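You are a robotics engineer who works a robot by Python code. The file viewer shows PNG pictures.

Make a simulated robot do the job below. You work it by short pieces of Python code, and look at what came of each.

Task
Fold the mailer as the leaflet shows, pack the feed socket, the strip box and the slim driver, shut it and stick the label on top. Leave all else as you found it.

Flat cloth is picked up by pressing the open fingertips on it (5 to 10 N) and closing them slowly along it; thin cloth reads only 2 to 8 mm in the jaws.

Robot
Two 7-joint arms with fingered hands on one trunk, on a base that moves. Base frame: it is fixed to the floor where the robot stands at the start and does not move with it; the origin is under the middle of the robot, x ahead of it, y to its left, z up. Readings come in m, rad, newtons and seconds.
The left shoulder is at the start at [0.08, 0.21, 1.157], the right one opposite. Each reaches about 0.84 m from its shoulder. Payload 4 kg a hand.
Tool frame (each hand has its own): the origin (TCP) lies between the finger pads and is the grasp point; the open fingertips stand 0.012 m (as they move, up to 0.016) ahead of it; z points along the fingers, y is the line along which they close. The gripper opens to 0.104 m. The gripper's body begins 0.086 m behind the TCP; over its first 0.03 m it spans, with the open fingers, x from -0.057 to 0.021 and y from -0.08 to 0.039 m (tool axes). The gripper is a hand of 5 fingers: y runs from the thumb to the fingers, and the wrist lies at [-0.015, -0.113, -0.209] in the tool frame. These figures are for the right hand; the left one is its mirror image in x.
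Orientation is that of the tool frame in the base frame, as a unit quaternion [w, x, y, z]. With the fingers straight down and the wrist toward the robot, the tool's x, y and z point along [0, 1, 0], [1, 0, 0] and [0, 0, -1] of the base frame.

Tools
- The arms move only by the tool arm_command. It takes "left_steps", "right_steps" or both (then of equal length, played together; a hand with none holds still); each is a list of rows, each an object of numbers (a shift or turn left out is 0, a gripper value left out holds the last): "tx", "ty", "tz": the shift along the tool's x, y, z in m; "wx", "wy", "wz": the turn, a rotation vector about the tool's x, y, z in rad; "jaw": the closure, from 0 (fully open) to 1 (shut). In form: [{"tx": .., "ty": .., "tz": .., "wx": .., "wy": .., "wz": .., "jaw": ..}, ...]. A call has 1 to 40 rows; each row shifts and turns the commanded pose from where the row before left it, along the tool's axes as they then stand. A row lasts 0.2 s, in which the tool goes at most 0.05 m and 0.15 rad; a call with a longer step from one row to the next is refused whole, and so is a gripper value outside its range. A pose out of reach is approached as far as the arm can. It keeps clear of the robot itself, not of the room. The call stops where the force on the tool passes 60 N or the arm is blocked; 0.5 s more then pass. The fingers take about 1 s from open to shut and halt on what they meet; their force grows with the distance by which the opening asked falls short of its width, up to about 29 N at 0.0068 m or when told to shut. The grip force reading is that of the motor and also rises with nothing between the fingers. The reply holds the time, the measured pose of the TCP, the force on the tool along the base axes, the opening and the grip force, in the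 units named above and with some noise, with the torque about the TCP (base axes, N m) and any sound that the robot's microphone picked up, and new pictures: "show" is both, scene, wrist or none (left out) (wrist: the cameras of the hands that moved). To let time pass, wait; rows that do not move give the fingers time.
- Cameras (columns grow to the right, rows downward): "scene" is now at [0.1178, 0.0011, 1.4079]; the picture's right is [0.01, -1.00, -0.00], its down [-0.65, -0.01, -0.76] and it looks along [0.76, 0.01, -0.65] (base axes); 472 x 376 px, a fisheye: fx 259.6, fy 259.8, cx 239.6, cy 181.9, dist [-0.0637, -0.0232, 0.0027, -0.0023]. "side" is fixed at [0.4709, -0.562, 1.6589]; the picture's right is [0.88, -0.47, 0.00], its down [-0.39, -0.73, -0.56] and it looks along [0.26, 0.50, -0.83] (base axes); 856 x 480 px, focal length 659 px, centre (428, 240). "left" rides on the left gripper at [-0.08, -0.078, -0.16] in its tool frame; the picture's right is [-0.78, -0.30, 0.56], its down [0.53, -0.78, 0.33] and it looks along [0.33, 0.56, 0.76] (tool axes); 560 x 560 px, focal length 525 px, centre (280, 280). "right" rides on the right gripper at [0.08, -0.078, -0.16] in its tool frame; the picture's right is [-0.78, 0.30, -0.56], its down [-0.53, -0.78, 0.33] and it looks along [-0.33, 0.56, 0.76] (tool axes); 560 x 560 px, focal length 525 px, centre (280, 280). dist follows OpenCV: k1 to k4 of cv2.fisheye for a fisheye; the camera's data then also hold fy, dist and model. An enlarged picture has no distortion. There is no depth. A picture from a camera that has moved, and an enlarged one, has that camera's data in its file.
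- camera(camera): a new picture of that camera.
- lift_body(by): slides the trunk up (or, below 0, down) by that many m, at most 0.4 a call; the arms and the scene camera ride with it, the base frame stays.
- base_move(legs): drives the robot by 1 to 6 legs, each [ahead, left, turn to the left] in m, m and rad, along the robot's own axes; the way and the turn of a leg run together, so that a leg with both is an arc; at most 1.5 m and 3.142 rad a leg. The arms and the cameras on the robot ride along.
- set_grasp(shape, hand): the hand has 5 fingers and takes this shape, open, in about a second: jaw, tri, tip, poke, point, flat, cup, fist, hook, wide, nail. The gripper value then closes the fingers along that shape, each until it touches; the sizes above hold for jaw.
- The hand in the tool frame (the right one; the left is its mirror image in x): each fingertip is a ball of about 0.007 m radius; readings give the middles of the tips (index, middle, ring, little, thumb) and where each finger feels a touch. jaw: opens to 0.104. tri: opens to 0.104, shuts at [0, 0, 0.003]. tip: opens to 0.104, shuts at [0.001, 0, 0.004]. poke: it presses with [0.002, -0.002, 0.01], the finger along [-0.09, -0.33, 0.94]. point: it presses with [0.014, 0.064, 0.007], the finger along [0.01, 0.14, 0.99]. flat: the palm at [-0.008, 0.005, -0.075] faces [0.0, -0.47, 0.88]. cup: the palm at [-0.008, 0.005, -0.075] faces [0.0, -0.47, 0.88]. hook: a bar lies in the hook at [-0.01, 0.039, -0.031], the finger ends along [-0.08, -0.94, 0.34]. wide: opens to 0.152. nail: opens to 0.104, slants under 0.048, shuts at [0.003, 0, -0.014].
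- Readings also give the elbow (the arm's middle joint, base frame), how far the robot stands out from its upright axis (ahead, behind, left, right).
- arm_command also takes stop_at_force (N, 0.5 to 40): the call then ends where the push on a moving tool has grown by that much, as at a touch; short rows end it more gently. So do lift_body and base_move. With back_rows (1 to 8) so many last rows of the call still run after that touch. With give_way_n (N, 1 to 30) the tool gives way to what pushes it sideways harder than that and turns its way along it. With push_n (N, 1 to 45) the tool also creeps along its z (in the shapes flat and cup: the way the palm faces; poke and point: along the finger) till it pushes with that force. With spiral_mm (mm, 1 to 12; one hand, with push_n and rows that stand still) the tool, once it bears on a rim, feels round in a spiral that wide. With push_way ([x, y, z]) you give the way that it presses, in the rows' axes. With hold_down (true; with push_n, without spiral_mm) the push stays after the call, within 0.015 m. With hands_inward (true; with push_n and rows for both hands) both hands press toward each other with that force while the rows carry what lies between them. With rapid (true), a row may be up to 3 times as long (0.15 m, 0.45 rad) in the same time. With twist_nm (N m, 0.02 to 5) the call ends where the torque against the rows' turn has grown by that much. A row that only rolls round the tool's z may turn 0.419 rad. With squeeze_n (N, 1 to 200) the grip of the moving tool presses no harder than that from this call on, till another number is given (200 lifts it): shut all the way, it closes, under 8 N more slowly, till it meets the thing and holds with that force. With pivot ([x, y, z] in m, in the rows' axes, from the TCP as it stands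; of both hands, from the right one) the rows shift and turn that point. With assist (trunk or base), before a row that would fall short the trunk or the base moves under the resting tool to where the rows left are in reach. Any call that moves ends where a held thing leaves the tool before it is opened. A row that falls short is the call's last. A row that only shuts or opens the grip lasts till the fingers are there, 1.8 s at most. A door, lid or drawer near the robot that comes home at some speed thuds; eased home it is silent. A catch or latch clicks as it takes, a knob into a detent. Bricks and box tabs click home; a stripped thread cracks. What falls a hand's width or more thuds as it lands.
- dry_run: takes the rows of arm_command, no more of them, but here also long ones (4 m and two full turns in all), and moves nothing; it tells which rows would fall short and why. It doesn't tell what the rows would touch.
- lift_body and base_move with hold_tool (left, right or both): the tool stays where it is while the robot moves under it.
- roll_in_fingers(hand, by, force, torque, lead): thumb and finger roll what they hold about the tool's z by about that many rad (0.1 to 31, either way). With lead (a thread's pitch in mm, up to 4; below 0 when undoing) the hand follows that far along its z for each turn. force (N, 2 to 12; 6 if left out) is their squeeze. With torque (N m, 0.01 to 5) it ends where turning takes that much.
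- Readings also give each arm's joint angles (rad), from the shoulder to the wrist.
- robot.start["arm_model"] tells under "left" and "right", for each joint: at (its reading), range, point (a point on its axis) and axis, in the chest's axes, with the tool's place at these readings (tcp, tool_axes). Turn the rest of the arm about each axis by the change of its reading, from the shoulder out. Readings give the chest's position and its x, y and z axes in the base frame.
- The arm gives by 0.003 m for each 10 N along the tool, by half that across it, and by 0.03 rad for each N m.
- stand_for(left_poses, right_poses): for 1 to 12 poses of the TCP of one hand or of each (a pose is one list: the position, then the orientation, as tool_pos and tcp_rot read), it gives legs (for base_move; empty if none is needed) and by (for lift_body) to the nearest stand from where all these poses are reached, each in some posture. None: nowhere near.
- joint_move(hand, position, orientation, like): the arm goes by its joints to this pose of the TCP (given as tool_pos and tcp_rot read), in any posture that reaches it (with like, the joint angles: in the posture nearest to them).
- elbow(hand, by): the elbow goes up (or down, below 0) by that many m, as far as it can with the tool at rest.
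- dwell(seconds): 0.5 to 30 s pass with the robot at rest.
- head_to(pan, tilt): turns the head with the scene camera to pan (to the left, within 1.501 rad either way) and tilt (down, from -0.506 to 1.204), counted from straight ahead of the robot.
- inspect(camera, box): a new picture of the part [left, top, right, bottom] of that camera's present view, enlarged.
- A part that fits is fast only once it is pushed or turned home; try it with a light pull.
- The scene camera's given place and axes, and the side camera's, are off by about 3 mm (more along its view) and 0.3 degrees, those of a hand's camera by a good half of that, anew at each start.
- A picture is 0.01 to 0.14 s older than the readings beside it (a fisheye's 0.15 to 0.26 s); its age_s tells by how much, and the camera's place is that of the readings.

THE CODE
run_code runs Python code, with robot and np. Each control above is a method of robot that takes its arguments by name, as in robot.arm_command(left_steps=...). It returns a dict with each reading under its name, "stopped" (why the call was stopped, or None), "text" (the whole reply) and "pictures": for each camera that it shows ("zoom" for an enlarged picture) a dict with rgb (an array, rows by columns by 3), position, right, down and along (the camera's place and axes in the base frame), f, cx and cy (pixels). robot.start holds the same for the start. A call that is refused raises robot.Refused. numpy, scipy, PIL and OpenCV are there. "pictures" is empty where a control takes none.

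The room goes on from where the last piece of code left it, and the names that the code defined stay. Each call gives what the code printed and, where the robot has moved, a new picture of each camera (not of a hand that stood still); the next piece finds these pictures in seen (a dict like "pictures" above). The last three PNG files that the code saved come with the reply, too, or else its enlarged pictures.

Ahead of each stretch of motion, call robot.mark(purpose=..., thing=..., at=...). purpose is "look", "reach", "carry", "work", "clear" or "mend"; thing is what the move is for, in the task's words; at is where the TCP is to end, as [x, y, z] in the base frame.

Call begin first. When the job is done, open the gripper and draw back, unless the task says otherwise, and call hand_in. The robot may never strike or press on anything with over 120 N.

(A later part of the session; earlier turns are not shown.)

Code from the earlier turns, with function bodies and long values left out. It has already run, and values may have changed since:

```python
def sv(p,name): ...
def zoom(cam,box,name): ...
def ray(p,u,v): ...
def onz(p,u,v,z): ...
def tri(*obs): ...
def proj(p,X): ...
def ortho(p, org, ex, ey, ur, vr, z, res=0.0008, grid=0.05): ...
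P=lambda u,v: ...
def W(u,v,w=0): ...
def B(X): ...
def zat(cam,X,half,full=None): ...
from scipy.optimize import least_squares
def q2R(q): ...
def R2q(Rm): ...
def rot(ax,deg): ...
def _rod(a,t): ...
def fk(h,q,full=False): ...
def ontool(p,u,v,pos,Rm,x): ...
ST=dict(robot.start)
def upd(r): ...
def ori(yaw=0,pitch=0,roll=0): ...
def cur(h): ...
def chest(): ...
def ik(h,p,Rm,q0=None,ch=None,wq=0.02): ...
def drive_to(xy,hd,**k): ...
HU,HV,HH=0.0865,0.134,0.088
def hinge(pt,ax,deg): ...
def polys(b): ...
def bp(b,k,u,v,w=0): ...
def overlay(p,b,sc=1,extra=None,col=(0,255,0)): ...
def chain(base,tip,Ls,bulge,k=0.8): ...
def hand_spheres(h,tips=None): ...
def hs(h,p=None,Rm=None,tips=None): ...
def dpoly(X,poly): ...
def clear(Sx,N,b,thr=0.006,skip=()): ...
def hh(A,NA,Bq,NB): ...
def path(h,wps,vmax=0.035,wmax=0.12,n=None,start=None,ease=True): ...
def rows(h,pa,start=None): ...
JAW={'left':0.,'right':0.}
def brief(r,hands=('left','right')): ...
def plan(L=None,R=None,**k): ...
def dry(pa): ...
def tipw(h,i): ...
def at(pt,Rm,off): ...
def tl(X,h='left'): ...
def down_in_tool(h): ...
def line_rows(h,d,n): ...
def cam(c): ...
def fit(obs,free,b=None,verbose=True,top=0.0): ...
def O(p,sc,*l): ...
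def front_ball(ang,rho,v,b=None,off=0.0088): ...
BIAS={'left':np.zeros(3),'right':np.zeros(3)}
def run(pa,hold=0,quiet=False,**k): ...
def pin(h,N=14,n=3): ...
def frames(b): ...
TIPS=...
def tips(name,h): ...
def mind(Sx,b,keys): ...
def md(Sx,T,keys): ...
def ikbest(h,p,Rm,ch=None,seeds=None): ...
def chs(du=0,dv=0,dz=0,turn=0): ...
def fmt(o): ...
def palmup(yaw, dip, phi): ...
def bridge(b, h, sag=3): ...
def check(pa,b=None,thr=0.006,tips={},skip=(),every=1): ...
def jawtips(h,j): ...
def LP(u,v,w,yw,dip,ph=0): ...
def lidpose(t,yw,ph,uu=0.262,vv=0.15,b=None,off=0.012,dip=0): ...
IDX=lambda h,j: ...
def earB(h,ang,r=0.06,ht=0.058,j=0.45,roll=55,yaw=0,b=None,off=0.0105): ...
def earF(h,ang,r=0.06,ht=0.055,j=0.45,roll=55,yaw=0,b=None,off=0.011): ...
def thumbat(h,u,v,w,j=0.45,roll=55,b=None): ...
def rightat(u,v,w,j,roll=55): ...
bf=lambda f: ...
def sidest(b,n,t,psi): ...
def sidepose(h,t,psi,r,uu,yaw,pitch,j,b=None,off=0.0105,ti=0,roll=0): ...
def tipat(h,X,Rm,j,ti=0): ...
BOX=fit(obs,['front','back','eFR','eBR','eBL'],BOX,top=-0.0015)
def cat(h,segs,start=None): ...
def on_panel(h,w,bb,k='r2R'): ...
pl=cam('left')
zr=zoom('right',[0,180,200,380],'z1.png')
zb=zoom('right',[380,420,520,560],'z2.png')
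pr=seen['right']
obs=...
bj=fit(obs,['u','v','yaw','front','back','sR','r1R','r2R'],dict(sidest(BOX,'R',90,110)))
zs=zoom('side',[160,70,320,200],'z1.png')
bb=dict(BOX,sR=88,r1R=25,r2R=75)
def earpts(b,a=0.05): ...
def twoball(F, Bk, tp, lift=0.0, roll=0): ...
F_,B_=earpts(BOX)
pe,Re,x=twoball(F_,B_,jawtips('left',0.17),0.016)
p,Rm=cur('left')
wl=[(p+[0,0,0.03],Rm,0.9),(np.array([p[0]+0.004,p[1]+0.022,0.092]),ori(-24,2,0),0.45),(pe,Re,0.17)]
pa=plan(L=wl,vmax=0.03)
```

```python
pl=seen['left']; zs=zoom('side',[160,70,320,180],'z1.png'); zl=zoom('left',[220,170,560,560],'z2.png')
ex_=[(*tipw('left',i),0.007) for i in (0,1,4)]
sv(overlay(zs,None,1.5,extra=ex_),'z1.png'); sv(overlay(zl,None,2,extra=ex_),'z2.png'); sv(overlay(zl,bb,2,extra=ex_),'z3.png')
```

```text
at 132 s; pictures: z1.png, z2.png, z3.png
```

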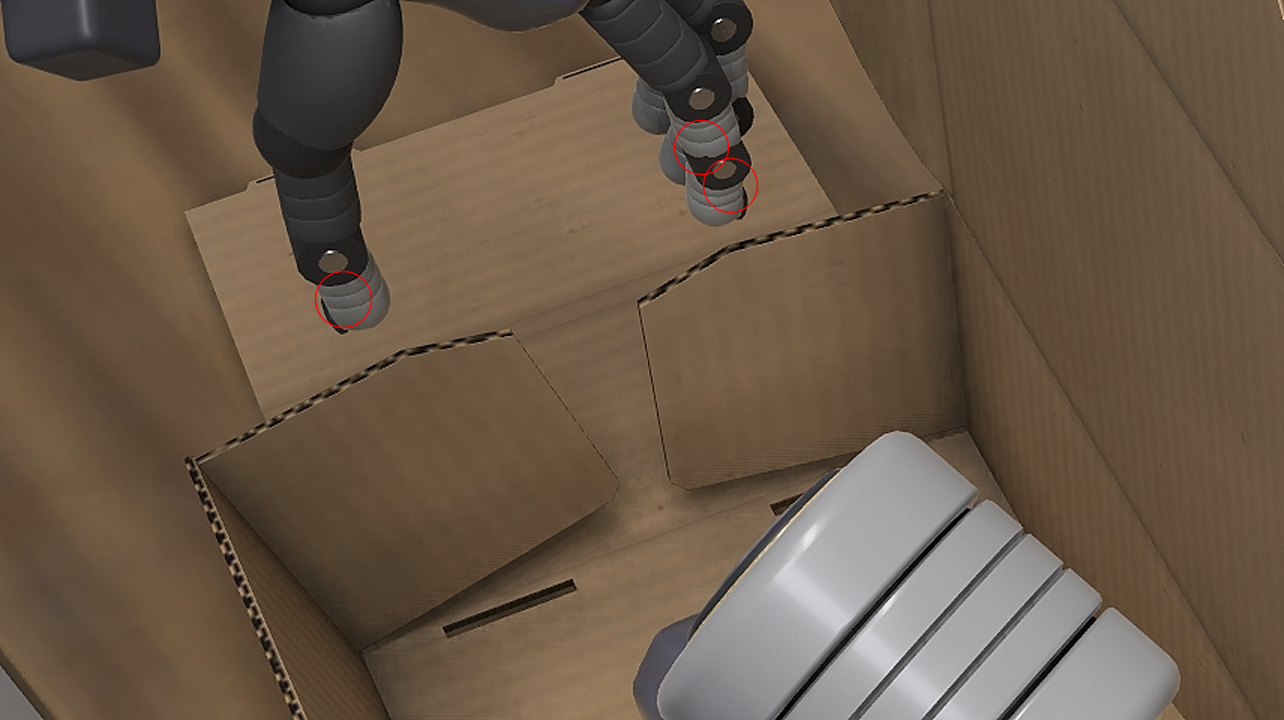

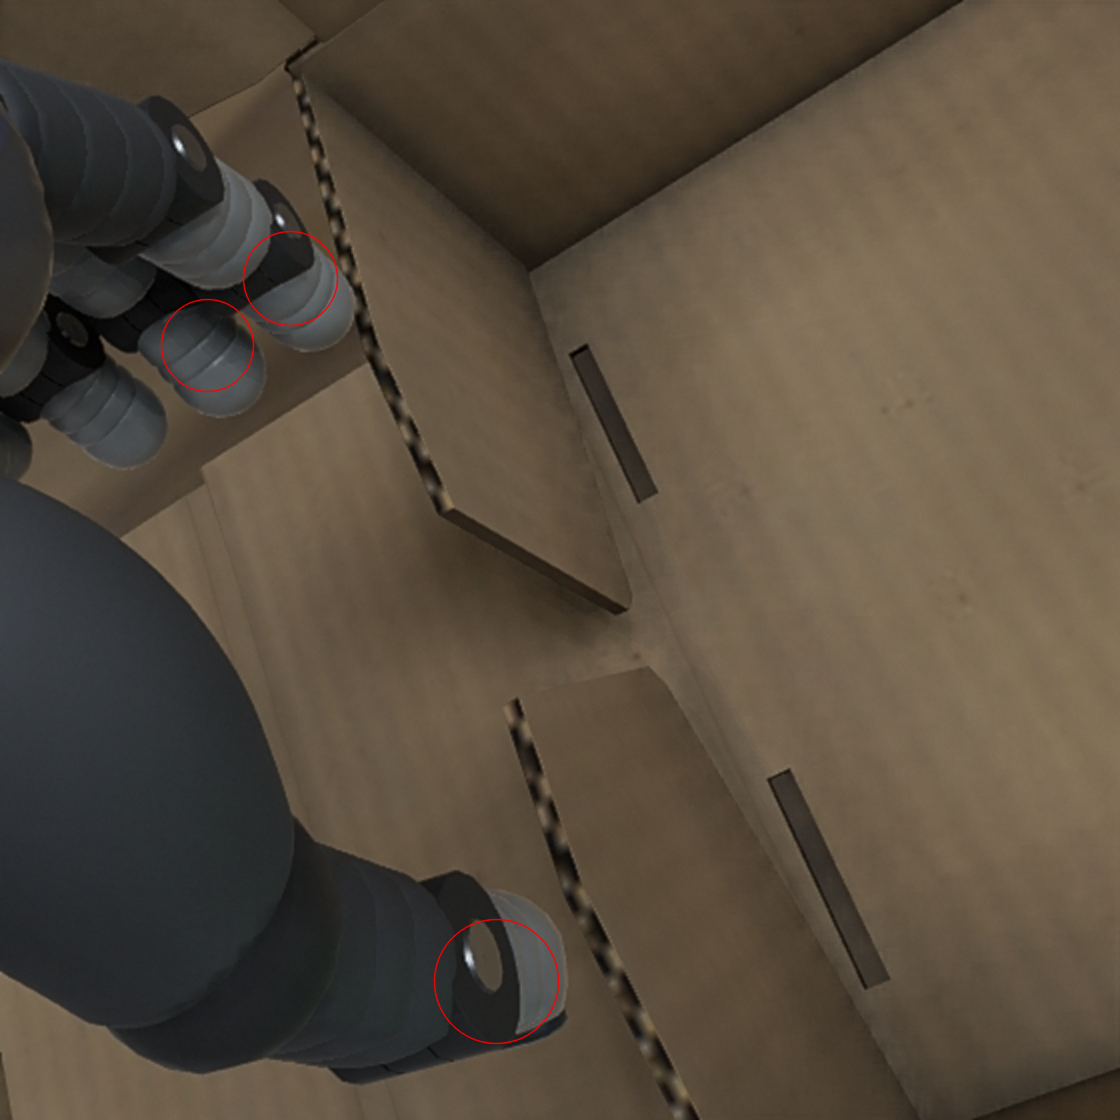

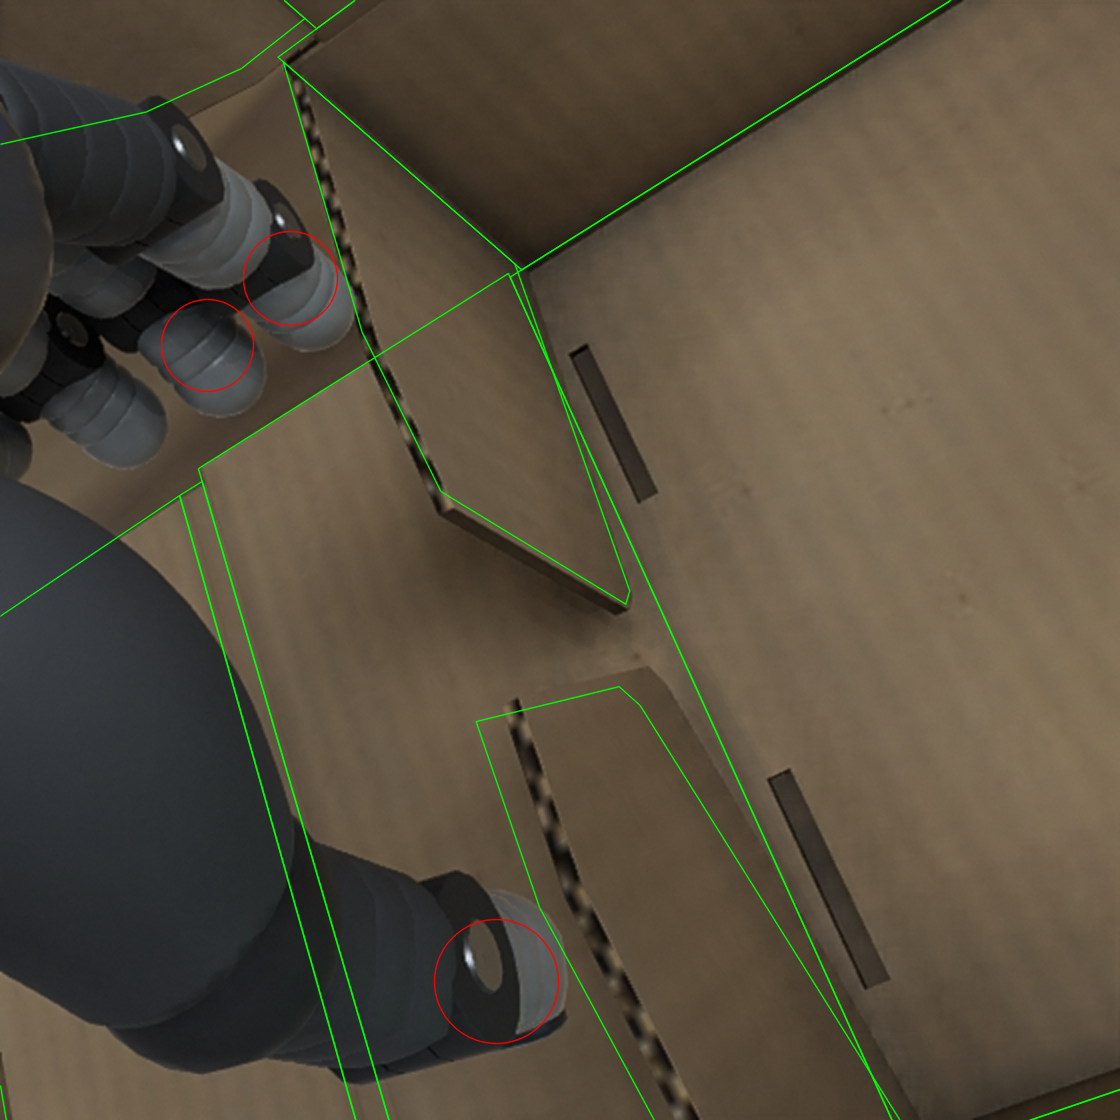

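```python
def T2(a,b):
    X,e=tri((zs,a[0]/1.5,a[1]/1.5),(zl,b[0]/2,b[1]/2)); return B(X),np.round(e,4)
P={}
for n,a,b_ in [('idx',(715,199),(309,306)),('th',(361,301),(508,948)),('Bt',(641,301),(444,512)),('Bc',(727,250),(365,333)),('Bh',(943,194),(297,80)),('Ft',(511,333),(510,703)),('Fc',(403,353),(574,895))]:
    P[n],e=T2(a,b_); T=frames(BOX)['base']; print(n,P[n].round(4),((P[n]-T[:3,3])@T[:3,:3]).round(4),e)
for i in (0,1,4): print(i,((tipw('left',i)-T[:3,3])@T[:3,:3]).round(4))
obs=O(zs,1.5,(641,301,'eBL',(0.157,0.213)),(727,250,'eBL',(0.169,0.189)),(943,194,'eBL',(0.172,0.132)),(511,333,'eFL',(-0.157,0.213)),(403,353,'eFL',(-0.169,0.189)),(197,461,'eFL',(-0.172,0.132)))+O(zl,2,(444,512,'eBL',(0.157,0.213)),(365,333,'eBL',(0.169,0.189)),(297,80,'eBL',(0.172,0.132)),(510,703,'eFL',(-0.157,0.213)),(574,895,'eFL',(-0.169,0.189)))
b2=fit(obs,['v','front','back','eFL','eBL'],BOX,top=0)
```

```text
idx [0.0079 0.0994 0.104 ] [0.0394 0.1343 0.102 ] [0.0001 0.0001]
th [-0.0801  0.1201  0.1094] [-0.051   0.1358  0.1074] [0.0004 0.0004]
Bt [-0.0163  0.1083  0.0762] [0.0139 0.1379 0.0742] [0.0006 0.0006]
Bc [0.0073 0.0985 0.0886] [0.039  0.1333 0.0866] [0.0011 0.0011]
Bh [0.0624 0.0848 0.0823] [0.0957 0.1316 0.0803] [0. 0.]
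Ft [-0.0492  0.1132  0.0835] [-0.0193  0.1356  0.0815] [0. 0.]
Fc [-0.0757  0.117   0.091 ] [-0.046   0.1336  0.089 ] [0.0001 0.0001]
0 [0.0442 0.1349 0.1038]
1 [0.0424 0.1514 0.1038]
4 [-0.0541  0.1383  0.1077]
{'v': -0.0263, 'front': 78.3315, 'back': 84.4017, 'eFL': 86.7649, 'eBL': 85.3293} res mm [-1.5 -0.  -1.2 -1.3 -0.9 -1.3 -0.9 -1.1 -0.3 -1.2 -0.7 -0.2  0.5 -1.5  1.   1.1  0.3 -3.1  0.7 -1.   0.3 -1.2]
at 132 s; pictures: none, as the robot has not moved
```

```python
p,Rm=cur('left'); bi=Rm.T@(P['idx']-p); bt=Rm.T@(P['th']-p); print(bi,bt)
def balls(j):
    d=jawtips('left',j)-jawtips('left',0.17); return [bi+d[0],0,0,0,bt+d[4]]
T=frames(BOX)['base']; Xb=lambda u,v,w: T[:3,3]+T[:3,:3]@np.array([u,v,w])
s0=twoball(Xb(-0.050,0.1334,0.0885),Xb(0.043,0.1331,0.0862),balls(0.145),0.002)
s1=twoball(Xb(-0.050,0.1334,0.0885),Xb(0.043,0.1331,0.0862),balls(0.145),-0.003)
s2=twoball(Xb(-0.032,0.1334,0.0808),Xb(0.032,0.1331,0.0808),balls(0.43),-0.005)
print(s0[0],s0[2],s2[0],s2[2])
pa={'left':cat('left',[([(s0[0],s0[1],0.145)],0.007),([(s1[0],s1[1],0.145)],0.003),([(s2[0],s2[1],0.43)],0.002)])}
print(len(pa['left']))
robot.mark(purpose='work',thing='left ears of the mailer',at=W(*s2[0]).tolist())
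r=run(pa,hold=2); print(ST['left_fingertips'])
```

```text
[-0.0065  0.0448  0.0058] [-0.0024 -0.0456  0.0035]
[-0.0331  0.1119  0.103 ] [-9.9885 -0.0118] [-0.0299  0.1112  0.0898] [-8.8891  2.0751]
9
t=134.3 stopped: None
  left [-0.0267  0.1102  0.0948] F [-3.8  1.7 10. ] w 0.0686 g 6.4 q [-0.06  0.46 -0.14  1.58  0.03 -1.35  0.06]
   | left_mean force: [3.61, 0.72, 13.11]
   | left_touch: [[-0.006, 0.0434, 0.0108], -, -, -, -]
   | right_mean force: [0.07, -0.08, 0.74]
   | right_touch: [-, [-0.012, 0.0439, 0.0131], -, -, [0.0, -0.0376, 0.0043]]
   | left joints allow a turn about the tool's z of: [2.443, -2.618]
[[-0.005, 0.0404, 0.0023], [0.0104, 0.0369, 0.0043], [0.0285, 0.0374, 0.0012], [0.042, 0.0398, -0.0124], [-0.0004, -0.0457, 0.0028]]
at 134 s; pictures: scene, left, side
```

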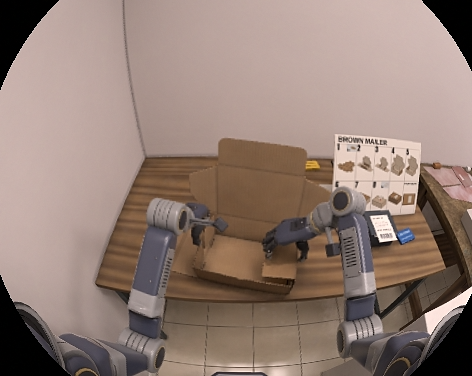

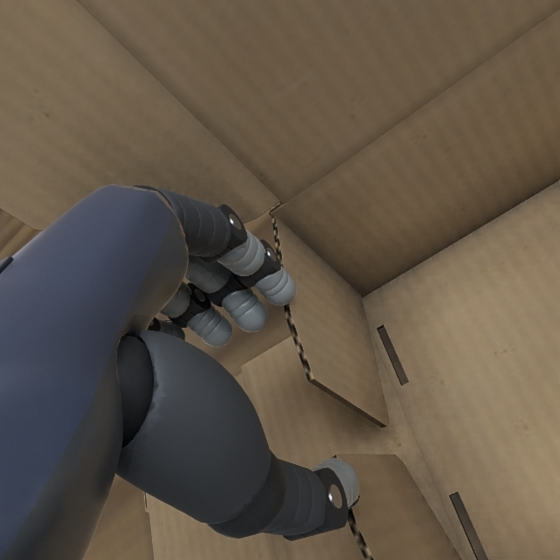

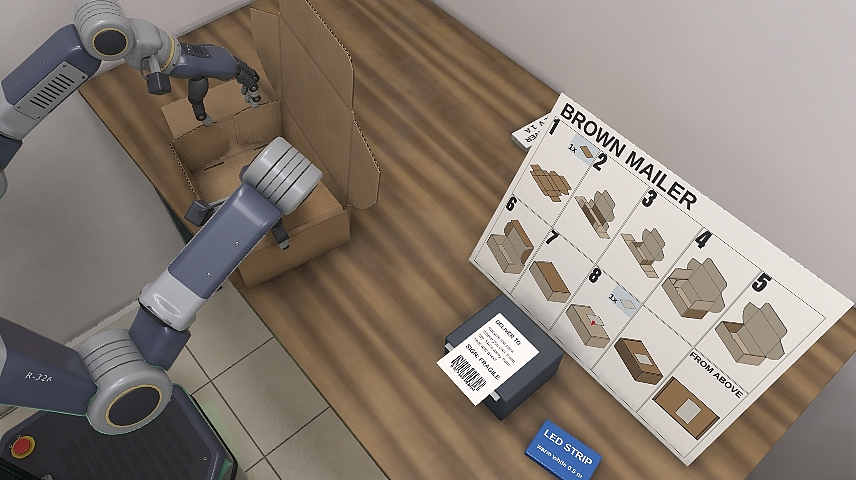

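```python
pl=seen['left']; zs=zoom('side',[140,60,400,300],'z1.png'); zl=zoom('left',[220,170,560,560],'z2.png'); pr=cam('right')
bb=dict(b2,sR=88,r1R=25,r2R=75,front=85,back=90)
sv(overlay(zs,bb,2),'z1.png'); sv(overlay(zl,bb,1.5),'z2.png'); sv(overlay(pr,bb,1.5),'z3.png')
```

```text
at 135 s; pictures: z1.png, z2.png, z3.png
```

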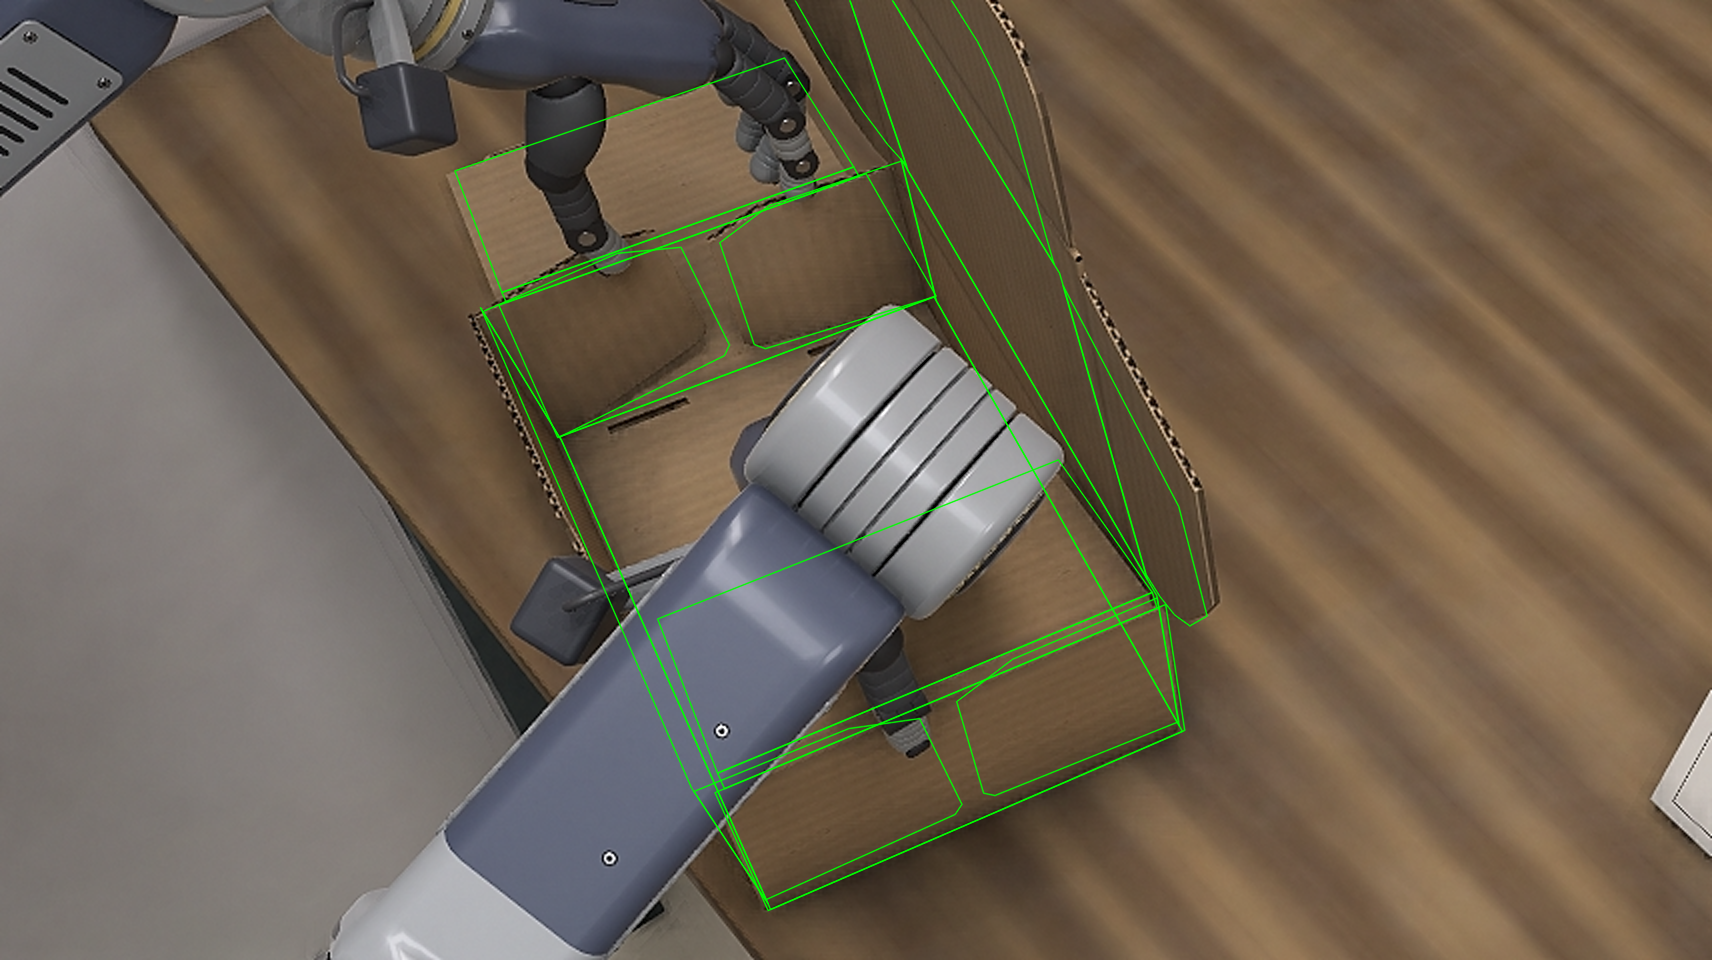

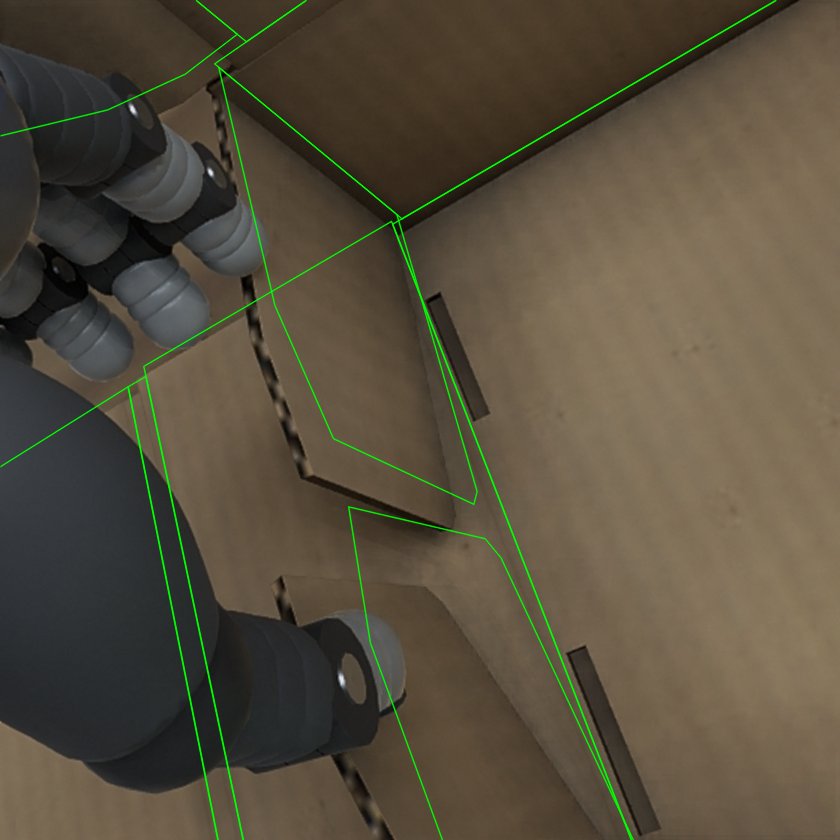

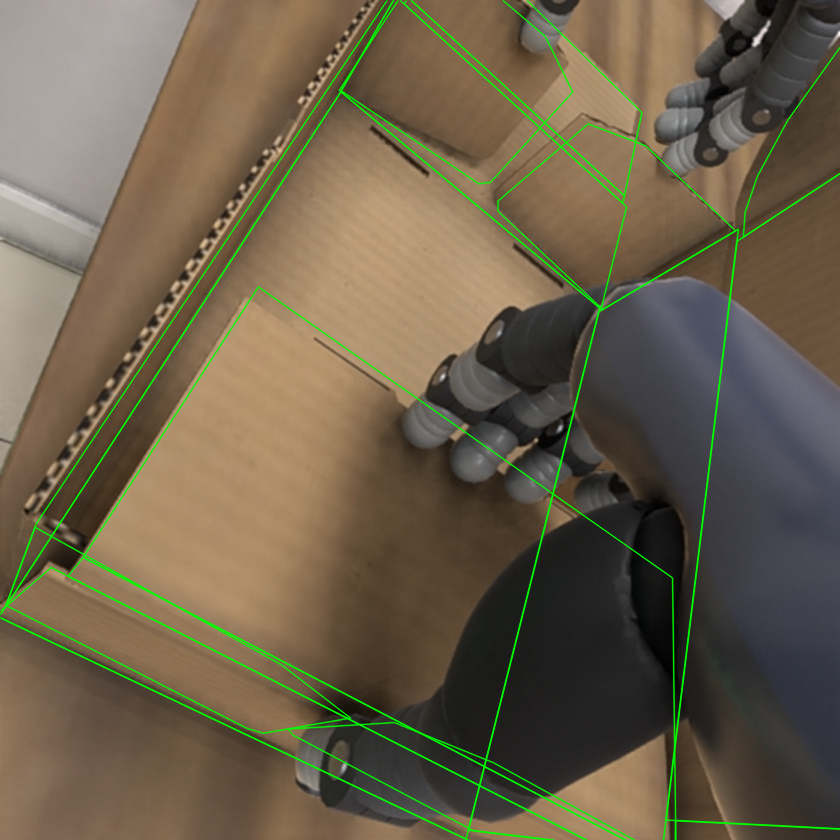

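```python
print({k:v for k,v in TIPS.items()})
obs=O(zs,2,(710,238,'eBL',(0.157,0.213)),(655,232,'eFL',(-0.157,0.213)),(474,316,'front',(-0.1745,0.131)),(448,176,'r2L',(-0.081,0.315)),(1184,733,'sR',(0.0875,-0.134)),(768,912,'sR',(-0.0875,-0.134)),(1198,489,'dustR',(0.309,-0.2015)),(1218,604,'dustR',(0.248,-0.2015)),(611,430,'base',(-0.063,0.127)))[:-1]+O(zl,1.5,(304,476,'eBL',(0.157,0.213)),(212,92,'eBL',(0.172,0.132)),(279,579,'eFL',(-0.157,0.213)),(403,231,'base',(0.085,0.131)))+O(pr,1.5,(30,510,'front',(-0.1745,-0.131)))
b3=fit(obs,['u','v','yaw','front','back','eFL','eBL','lid'],bb,top=0)
sv(overlay(zs,b3,2),'z1.png')
r=upd(robot.dwell(seconds=0.5)) if False else None
```

```text
{'poke': [[0.0029, -0.0012, 0.0025], [-0.0088, -0.0043, -0.0464], [-0.0256, -0.0067, -0.0549], [-0.0375, -0.0081, -0.0619], [0.0061, -0.0028, -0.0408]], 'jaw': [[0.006, 0.059, 0.003], [-0.011, 0.059, 0.004], [-0.028, 0.06, 0], [-0.043, 0.057, -0.019], [0, -0.06, 0.002]], 'jawshut': [[0.006, 0.007, 0.004], [-0.011, 0.007, 0.004], [-0.027, 0.008, 0], [-0.042, 0.01, -0.012], [0, -0.008, 0.003]], 'point': [[0.014, 0.063, 0.0], [-0.0088, -0.0043, -0.0464], [-0.0256, -0.0067, -0.0549], [-0.0375, -0.0081, -0.0619], [0.0061, -0.0028, -0.0408]], 'flat': [[0.014, 0.102, -0.024], [-0.008, 0.106, -0.02], [-0.03, 0.1, -0.025], [-0.053, 0.085, -0.035], [0.042, 0.02, -0.03]]}
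{'u': -0.0603, 'v': -0.0253, 'yaw': -11.8069, 'front': 83.9343, 'back': 91.1108, 'eFL': 76.6064, 'eBL': 80.3686, 'lid': -1.5604} res mm [-1.  -0.8 -0.2 -2.  -1.4 -2.  -0.9 -1.1 -0.5 -2.1 -0.1 -0.5  1.1  1.3 -0.5  1.3  0.7 -0.6  1.3 -0.7  0.8 -1.  -0.3  0.6 -0.6  2.1]
at 135 s; pictures: z1.png
```

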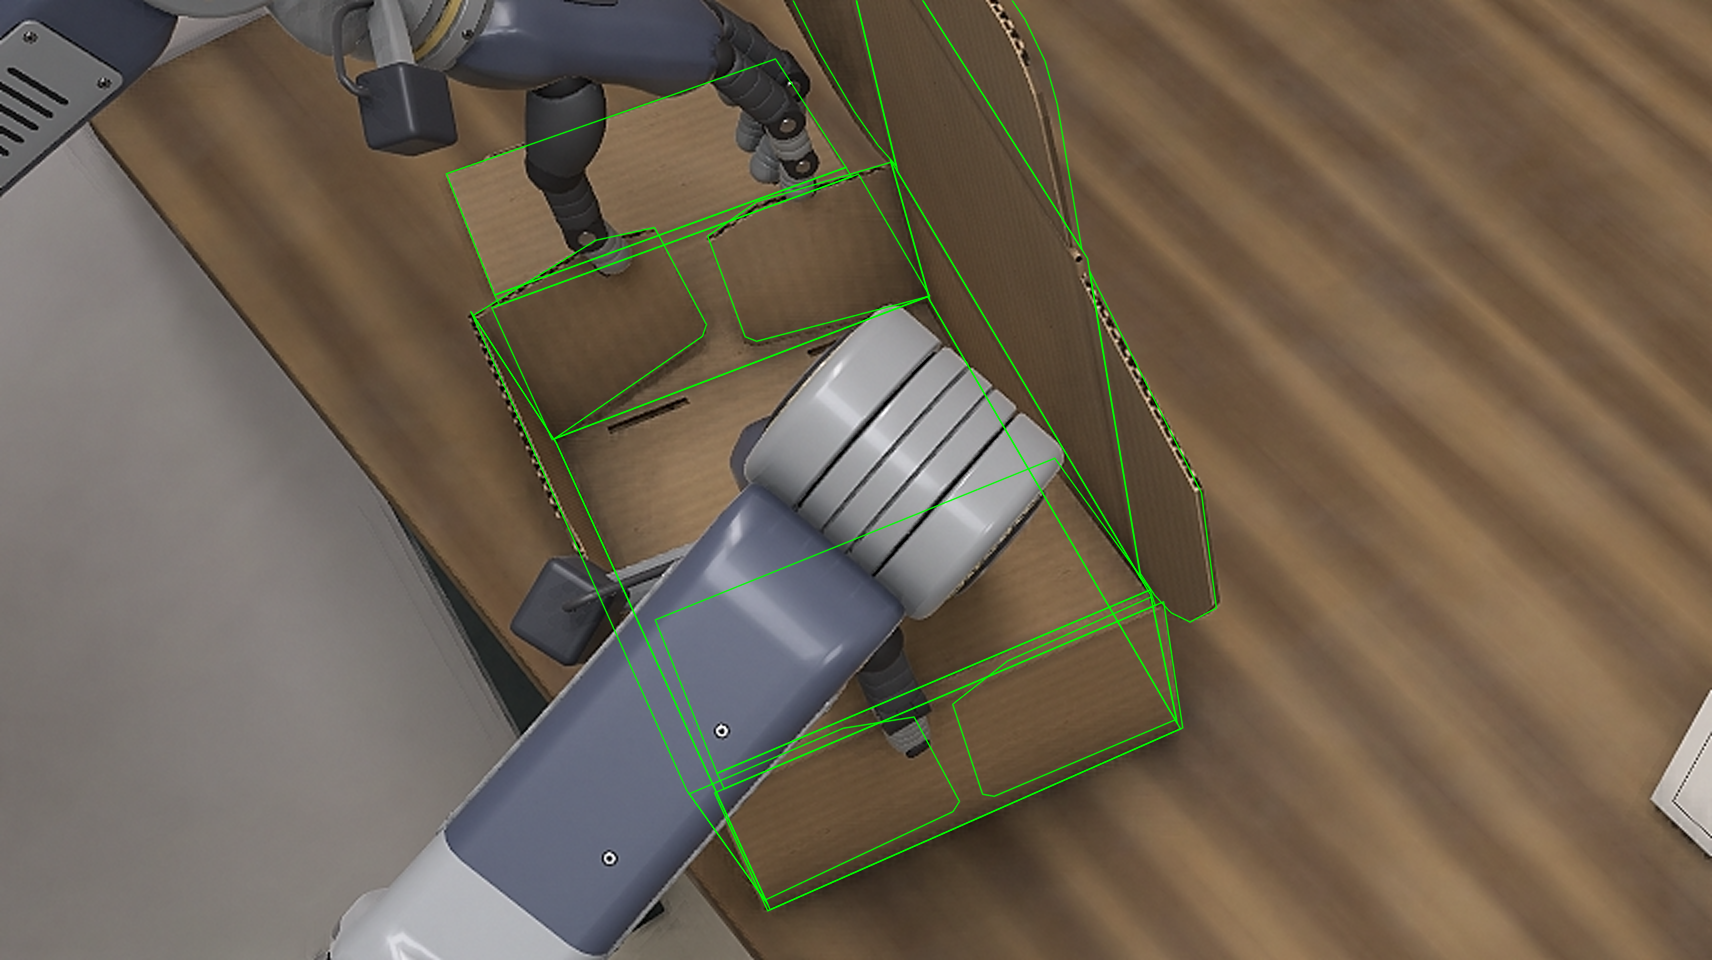

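```python
zr=zoom('right',[0,300,120,420],'z2.png')
obs=O(pr,1.5,(249,296,'r2R',(-0.081,-0.315,-0.0015)),(50,563,'sR',(-0.0875,-0.222,-0.0015)),(69,573,'r1R',(-0.084,-0.222,-0.0015)),(85,553,'r2R',(-0.084,-0.229,-0.0015)))+O(zs,2,(1160,607,'sR',(0.0875,-0.222,-0.0015)))
b4=fit(obs,['sR','r1R','r2R'],b3)
T=frames(b4)['r2R']
for i in (0,1,2,4): print(i,((tipw('right',i)-T[:3,3])@T[:3,:3]).round(4))
sv(overlay(pr,b4,2),'z1.png')
BOX.update({k:b4[k] for k in('u','v','yaw','front','back','lid','eFL','eBL')})
SQ=[(90,110,0.066,-0.02,90,1,0.3),(90,135,0.058,-0.02,90,0,0.52),(90,155,0.05,-0.02,90,0,0.68),(90,178,0.045,-0.02,90,0,0.86)]
print(cur('right')[0]); 
for s in SQ: print(sidepose('right',*s)[0])
```

```text
{'sR': 89.1041, 'r1R': 9.0195, 'r2R': 94.2608} res mm [-0.4 -0.3  0.2  0.7 -0.2  0.3  0.1  0.1  1.3 -2.1]
0 [-0.0221 -0.3061 -0.0084]
1 [-0.0057 -0.3071 -0.0084]
2 [ 0.0114 -0.3054 -0.0123]
4 [-0.0169 -0.2195  0.0095]
[-0.0974 -0.1201  0.0927]
[-0.0958 -0.1263  0.0839]
[-0.0968 -0.1311  0.0626]
[-0.0986 -0.14    0.0543]
[-0.1005 -0.1489  0.0494]
at 135 s; pictures: z2.png, z1.png
```

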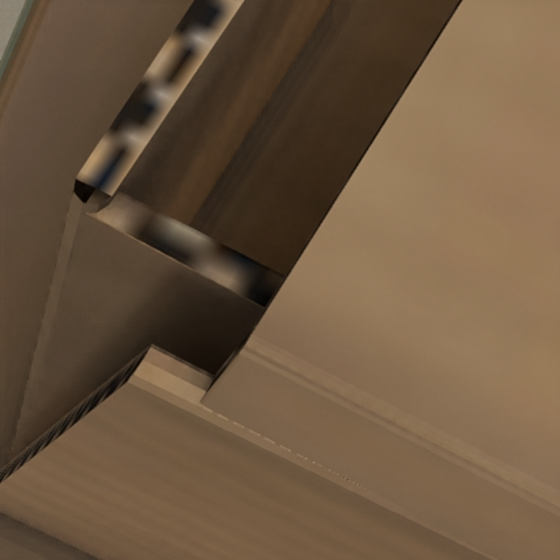

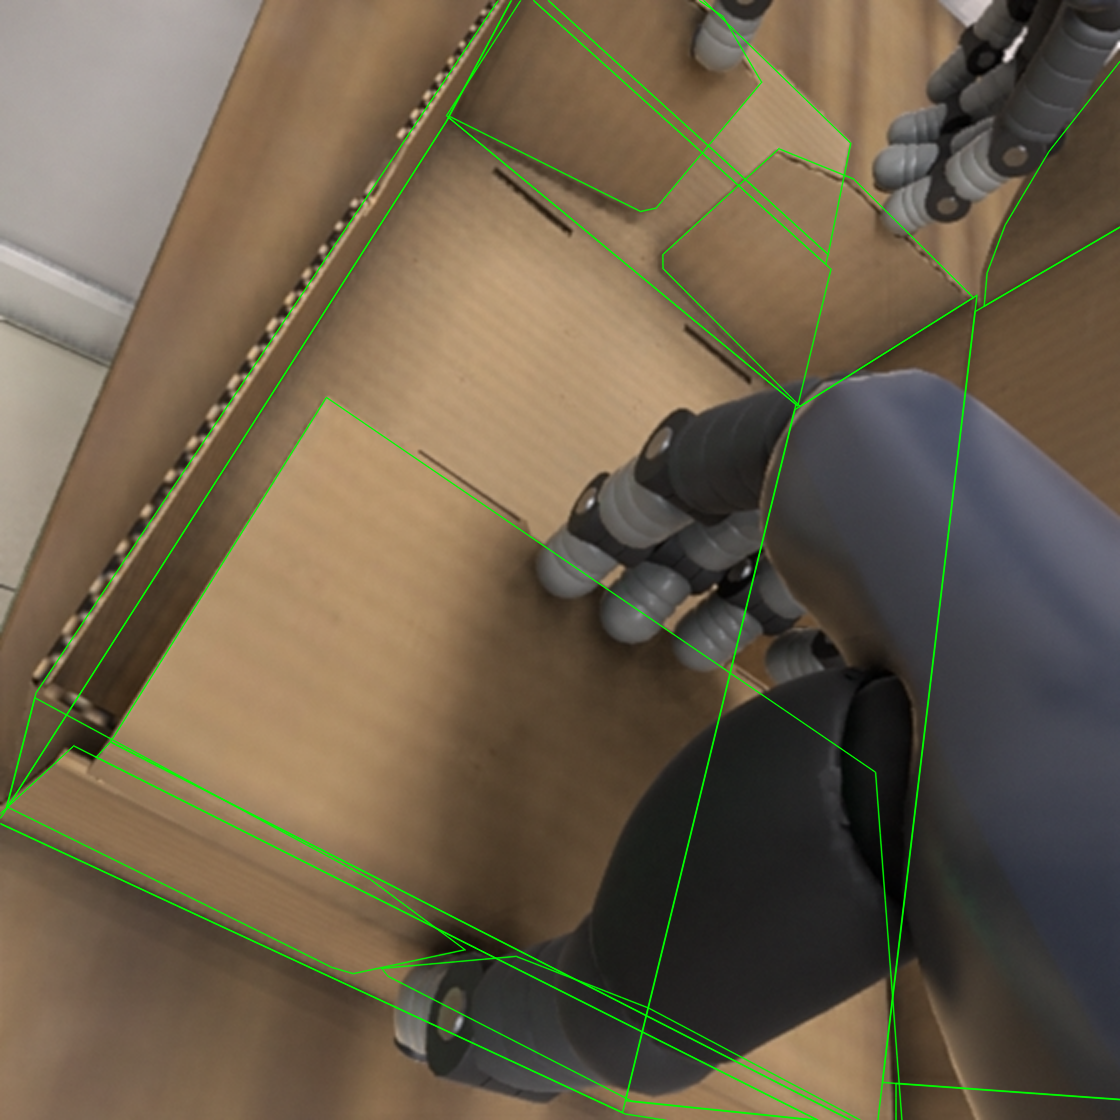

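```python
wl=[sidepose('right',*s) for s in SQ]
pa=plan(R=wl,vmax=0.005,wmax=0.08); print(len(pa['right']),[round(x[2],2) for x in pa['right']])
robot.mark(purpose='work',thing='inner panel of the right side wall',at=W(*pa['right'][-1][0]).tolist())
r=run(pa,hold=1,stop_at_force=14); print(ST['right_fingertips']); brief(r,['left'])
```

```text
13 [0.3, 0.3, 0.31, 0.35, 0.4, 0.45, 0.49, 0.54, 0.6, 0.66, 0.74, 0.82, 0.86]
t=138.7 stopped: None
  right [-0.0999 -0.1467  0.0514] F [2.  2.7 4.5] w 0.0195 g 15.7 q [ 0.29  0.52 -0.26  1.36  0.77 -1.7  -1.26]
   | left_touch: [[-0.0049, 0.038, 0.0106], -, -, -, -]
   | right_touch: [[0.006, 0.0116, 0.0033], [-0.0108, 0.0116, 0.0038], -, [-0.043, 0.01, -0.0116], [0.0004, -0.0028, 0.0]]
   | right joints allow a turn about the tool's z of: [4.538, -2.094]
[[0.006, 0.0158, 0.0043], [-0.0112, 0.0168, 0.0037], [-0.0278, 0.0183, -0.0008], [-0.0436, 0.0152, -0.0126], [0.0006, -0.0079, 0.0001]]
t=138.7 stopped: None
  left [-0.0304  0.1119  0.0928] F [-1.6  0.3  4.8] w 0.0595 g 0.0 q [-0.06  0.45 -0.15  1.58  0.03 -1.34  0.06]
   | left_touch: [[-0.0049, 0.038, 0.0106], -, -, -, -]
   | right_touch: [[0.006, 0.0116, 0.0033], [-0.0108, 0.0116, 0.0038], -, [-0.043, 0.01, -0.0116], [0.0004, -0.0028, 0.0]]
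   | right joints allow a turn about the tool's z of: [4.538, -2.094]
at 139 s; pictures: scene, right, left, side
```

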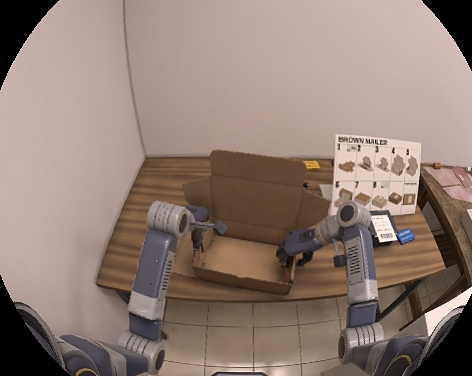

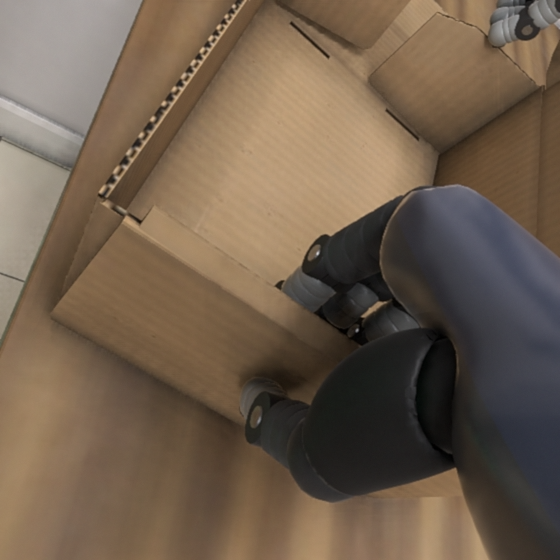

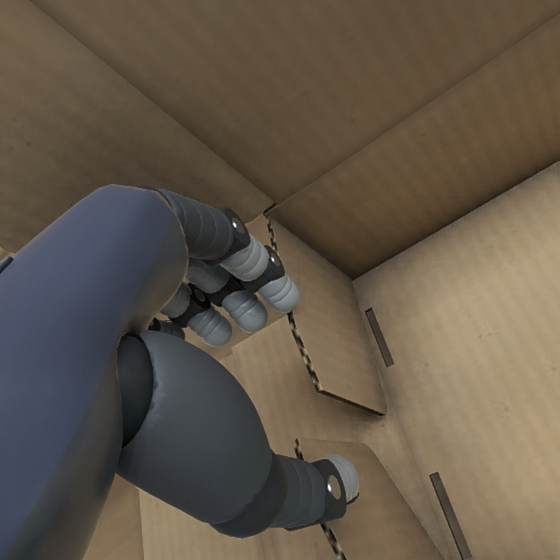

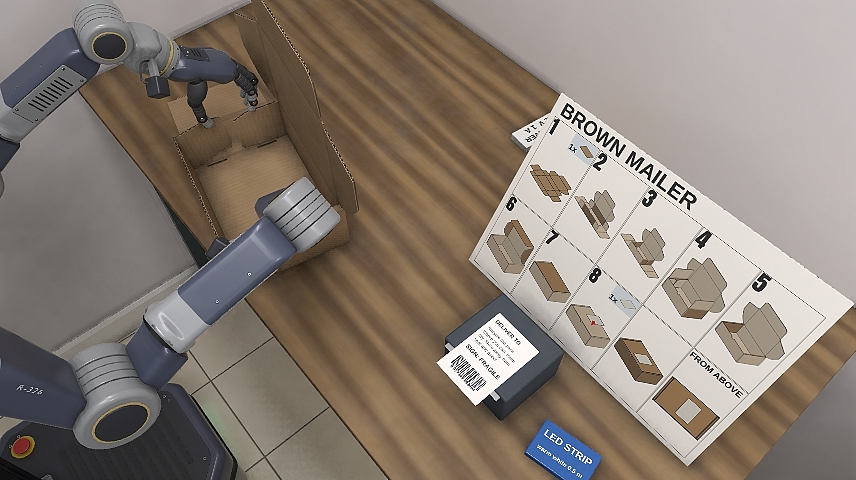

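```python
print(r['text'])
zr=zoom('right',[30,160,230,360],'z1.png'); zc=zoom('scene',[230,210,330,310],'z2.png'); p=cam('side'); sv(p,'z3.png')
```

```text
clock: 138.7
left_tool_pos: [0.548, 0.2902, 0.8738]
left_tcp_rot: [0.015, 0.682, 0.731, 0.014]
left_wrist_force: [-1.6, -0.1, 4.8]
left_wrist_torque: [-0.03, -0.15, -0.02]
left_gripper_width: 0.0595
left_gripper_force: 0.0
left_shape: jaw
left_fingertips: [[-0.0059, 0.0363, 0.0039], [0.0104, 0.0369, 0.0043], [0.0285, 0.0374, 0.0012], [0.042, 0.0398, -0.0124], [-0.0002, -0.0375, 0.003]]
left_touch: [[-0.0049, 0.038, 0.0106], -, -, -, -]
left_joint angles: [-0.056, 0.449, -0.147, 1.585, 0.03, -1.34, 0.061]
left_elbow: [0.1651, 0.3001, 0.9277]
right_tool_pos: [0.5374, 0.0226, 0.8324]
right_tcp_rot: [0.0, -0.008, 1.0, 0.0]
right_wrist_force: [1.3, 3.1, 4.5]
right_wrist_torque: [0.0, 0.02, 0.01]
right_gripper_width: 0.0195
right_gripper_force: 15.7
right_shape: jaw
right_fingertips: [[0.006, 0.0158, 0.0043], [-0.0112, 0.0168, 0.0037], [-0.0278, 0.0183, -0.0008], [-0.0436, 0.0152, -0.0126], [0.0006, -0.0079, 0.0001]]
right_touch: [[0.006, 0.0116, 0.0033], [-0.0108, 0.0116, 0.0038], -, [-0.043, 0.01, -0.0116], [0.0004, -0.0028, 0.0]]
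right_joint angles: [0.291, 0.52, -0.257, 1.356, 0.773, -1.7, -1.26]
right_elbow: [0.275, -0.1477, 0.9355]
right joints allow a turn about the tool's z of: [4.538, -2.094]
trunk travel left (down, up): [-0.582, 0.258]
robot x, y, heading: [0.021, 0.0531, 0.219]
stands out: [0.636, 0.27, 0.278, 0.309]
chest position: [0.023, 0.0559, 1.2063]
chest axes: [[0.9759, 0.2183, -0.0017], [-0.2183, 0.9759, -0.0002], [0.0016, 0.0006, 1.0]]
head pan, tilt: [0.014, 0.7]
at 139 s; pictures: z1.png, z2.png, z3.png
```

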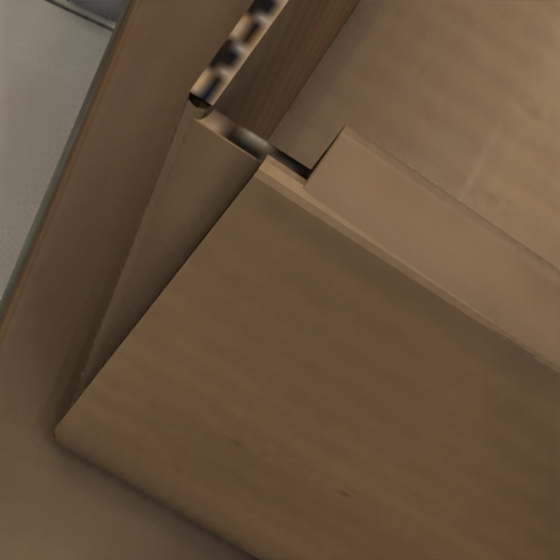

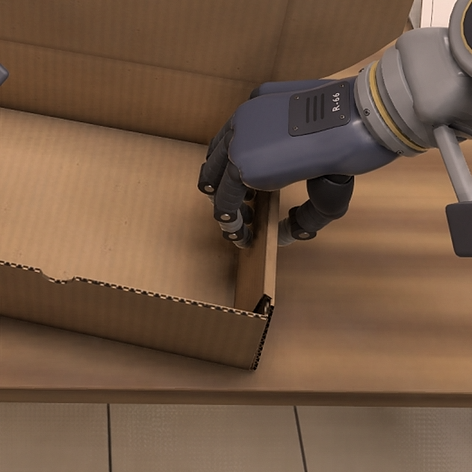

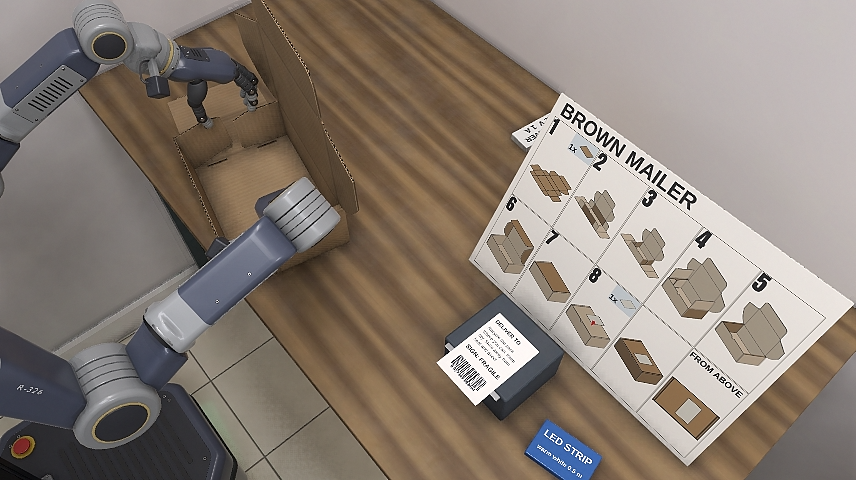

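```python
robot.mark(purpose='work',thing='tabs of the right side wall',at=ST['right_tool_pos'])
r=upd(robot.arm_command(right_steps=[dict(ty=0.001,jaw=0.93),dict(jaw=1.0),{},{}],squeeze_n=200)); JAW['right']=1.0; brief(r); print(ST['right_fingertips'])
```

```text
t=140.0 stopped: None
  left [-0.0302  0.1112  0.0923] F [-2.2 -0.   4.3] w 0.0601 g 0.0 q [-0.06  0.45 -0.15  1.58  0.03 -1.34  0.06]
  right [-0.0991 -0.148   0.0497] F [-0.8 -1.4  0.7] w 0.0123 g 29.1 q [ 0.29  0.52 -0.26  1.35  0.77 -1.7  -1.26]
   | left_mean force: [-1.44, 0.07, 5.01]
   | left_touch: [[-0.005, 0.0397, 0.0106], -, -, -, -]
   | right_mean force: [-0.42, -1.23, 1.29]
   | right_touch: [[0.0063, 0.0079, 0.004], [-0.0097, 0.0076, 0.0032], [-0.0268, 0.0083, -0.0014], [-0.041, 0.0079, -0.0115], [0.001, -0.0015, -0.0001]]
   | right joints allow a turn about the tool's z of: [4.538, -2.094]
[[0.0064, 0.0115, 0.0039], [-0.0099, 0.0126, 0.0024], [-0.026, 0.0139, -0.0011], [-0.0421, 0.0116, -0.0119], [0.0007, -0.0064, 0.0]]
at 140 s; pictures: scene, right, side
```

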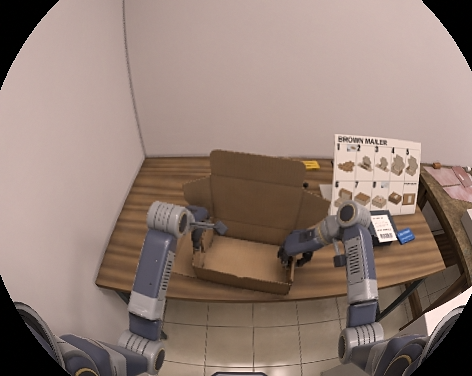

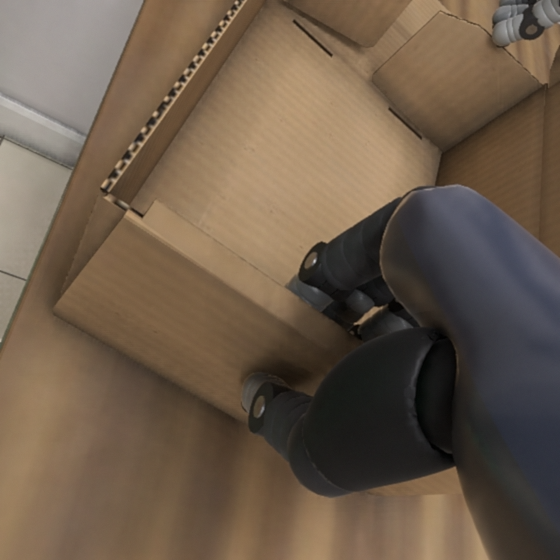

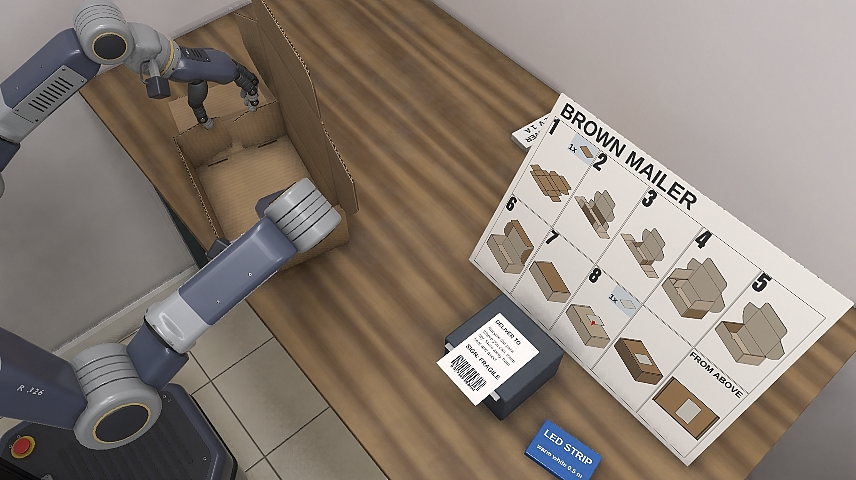

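```python
print([l for l in r['text'].split('\n') if 'sound' in l.lower() or 'click' in l.lower() or 'hear' in l.lower()], r.keys())
zr=zoom('right',[30,160,230,360],'z1.png'); zc=zoom('scene',[250,230,320,300],'z2.png'); zs=zoom('side',[140,60,400,300],'z3.png')
```

```text
[] dict_keys(['stopped', 'text', 'clock', 'left_tool_pos', 'left_tcp_rot', 'left_wrist_force', 'left_mean force', 'left_wrist_torque', 'left_gripper_width', 'left_gripper_force', 'left_shape', 'left_fingertips', 'left_touch', 'left_joint angles', 'left_elbow', 'right_tool_pos', 'right_tcp_rot', 'right_wrist_force', 'right_mean force', 'right_wrist_torque', 'right_gripper_width', 'right_gripper_force', 'right_shape', 'right_fingertips', 'right_touch', 'right_joint angles', 'right_elbow', "right joints allow a turn about the tool's z of", 'trunk travel left (down, up)', 'robot x, y, heading', 'stands out', 'chest position', 'chest axes', 'head pan, tilt', 'pictures'])
at 140 s; pictures: z1.png, z2.png, z3.png
```

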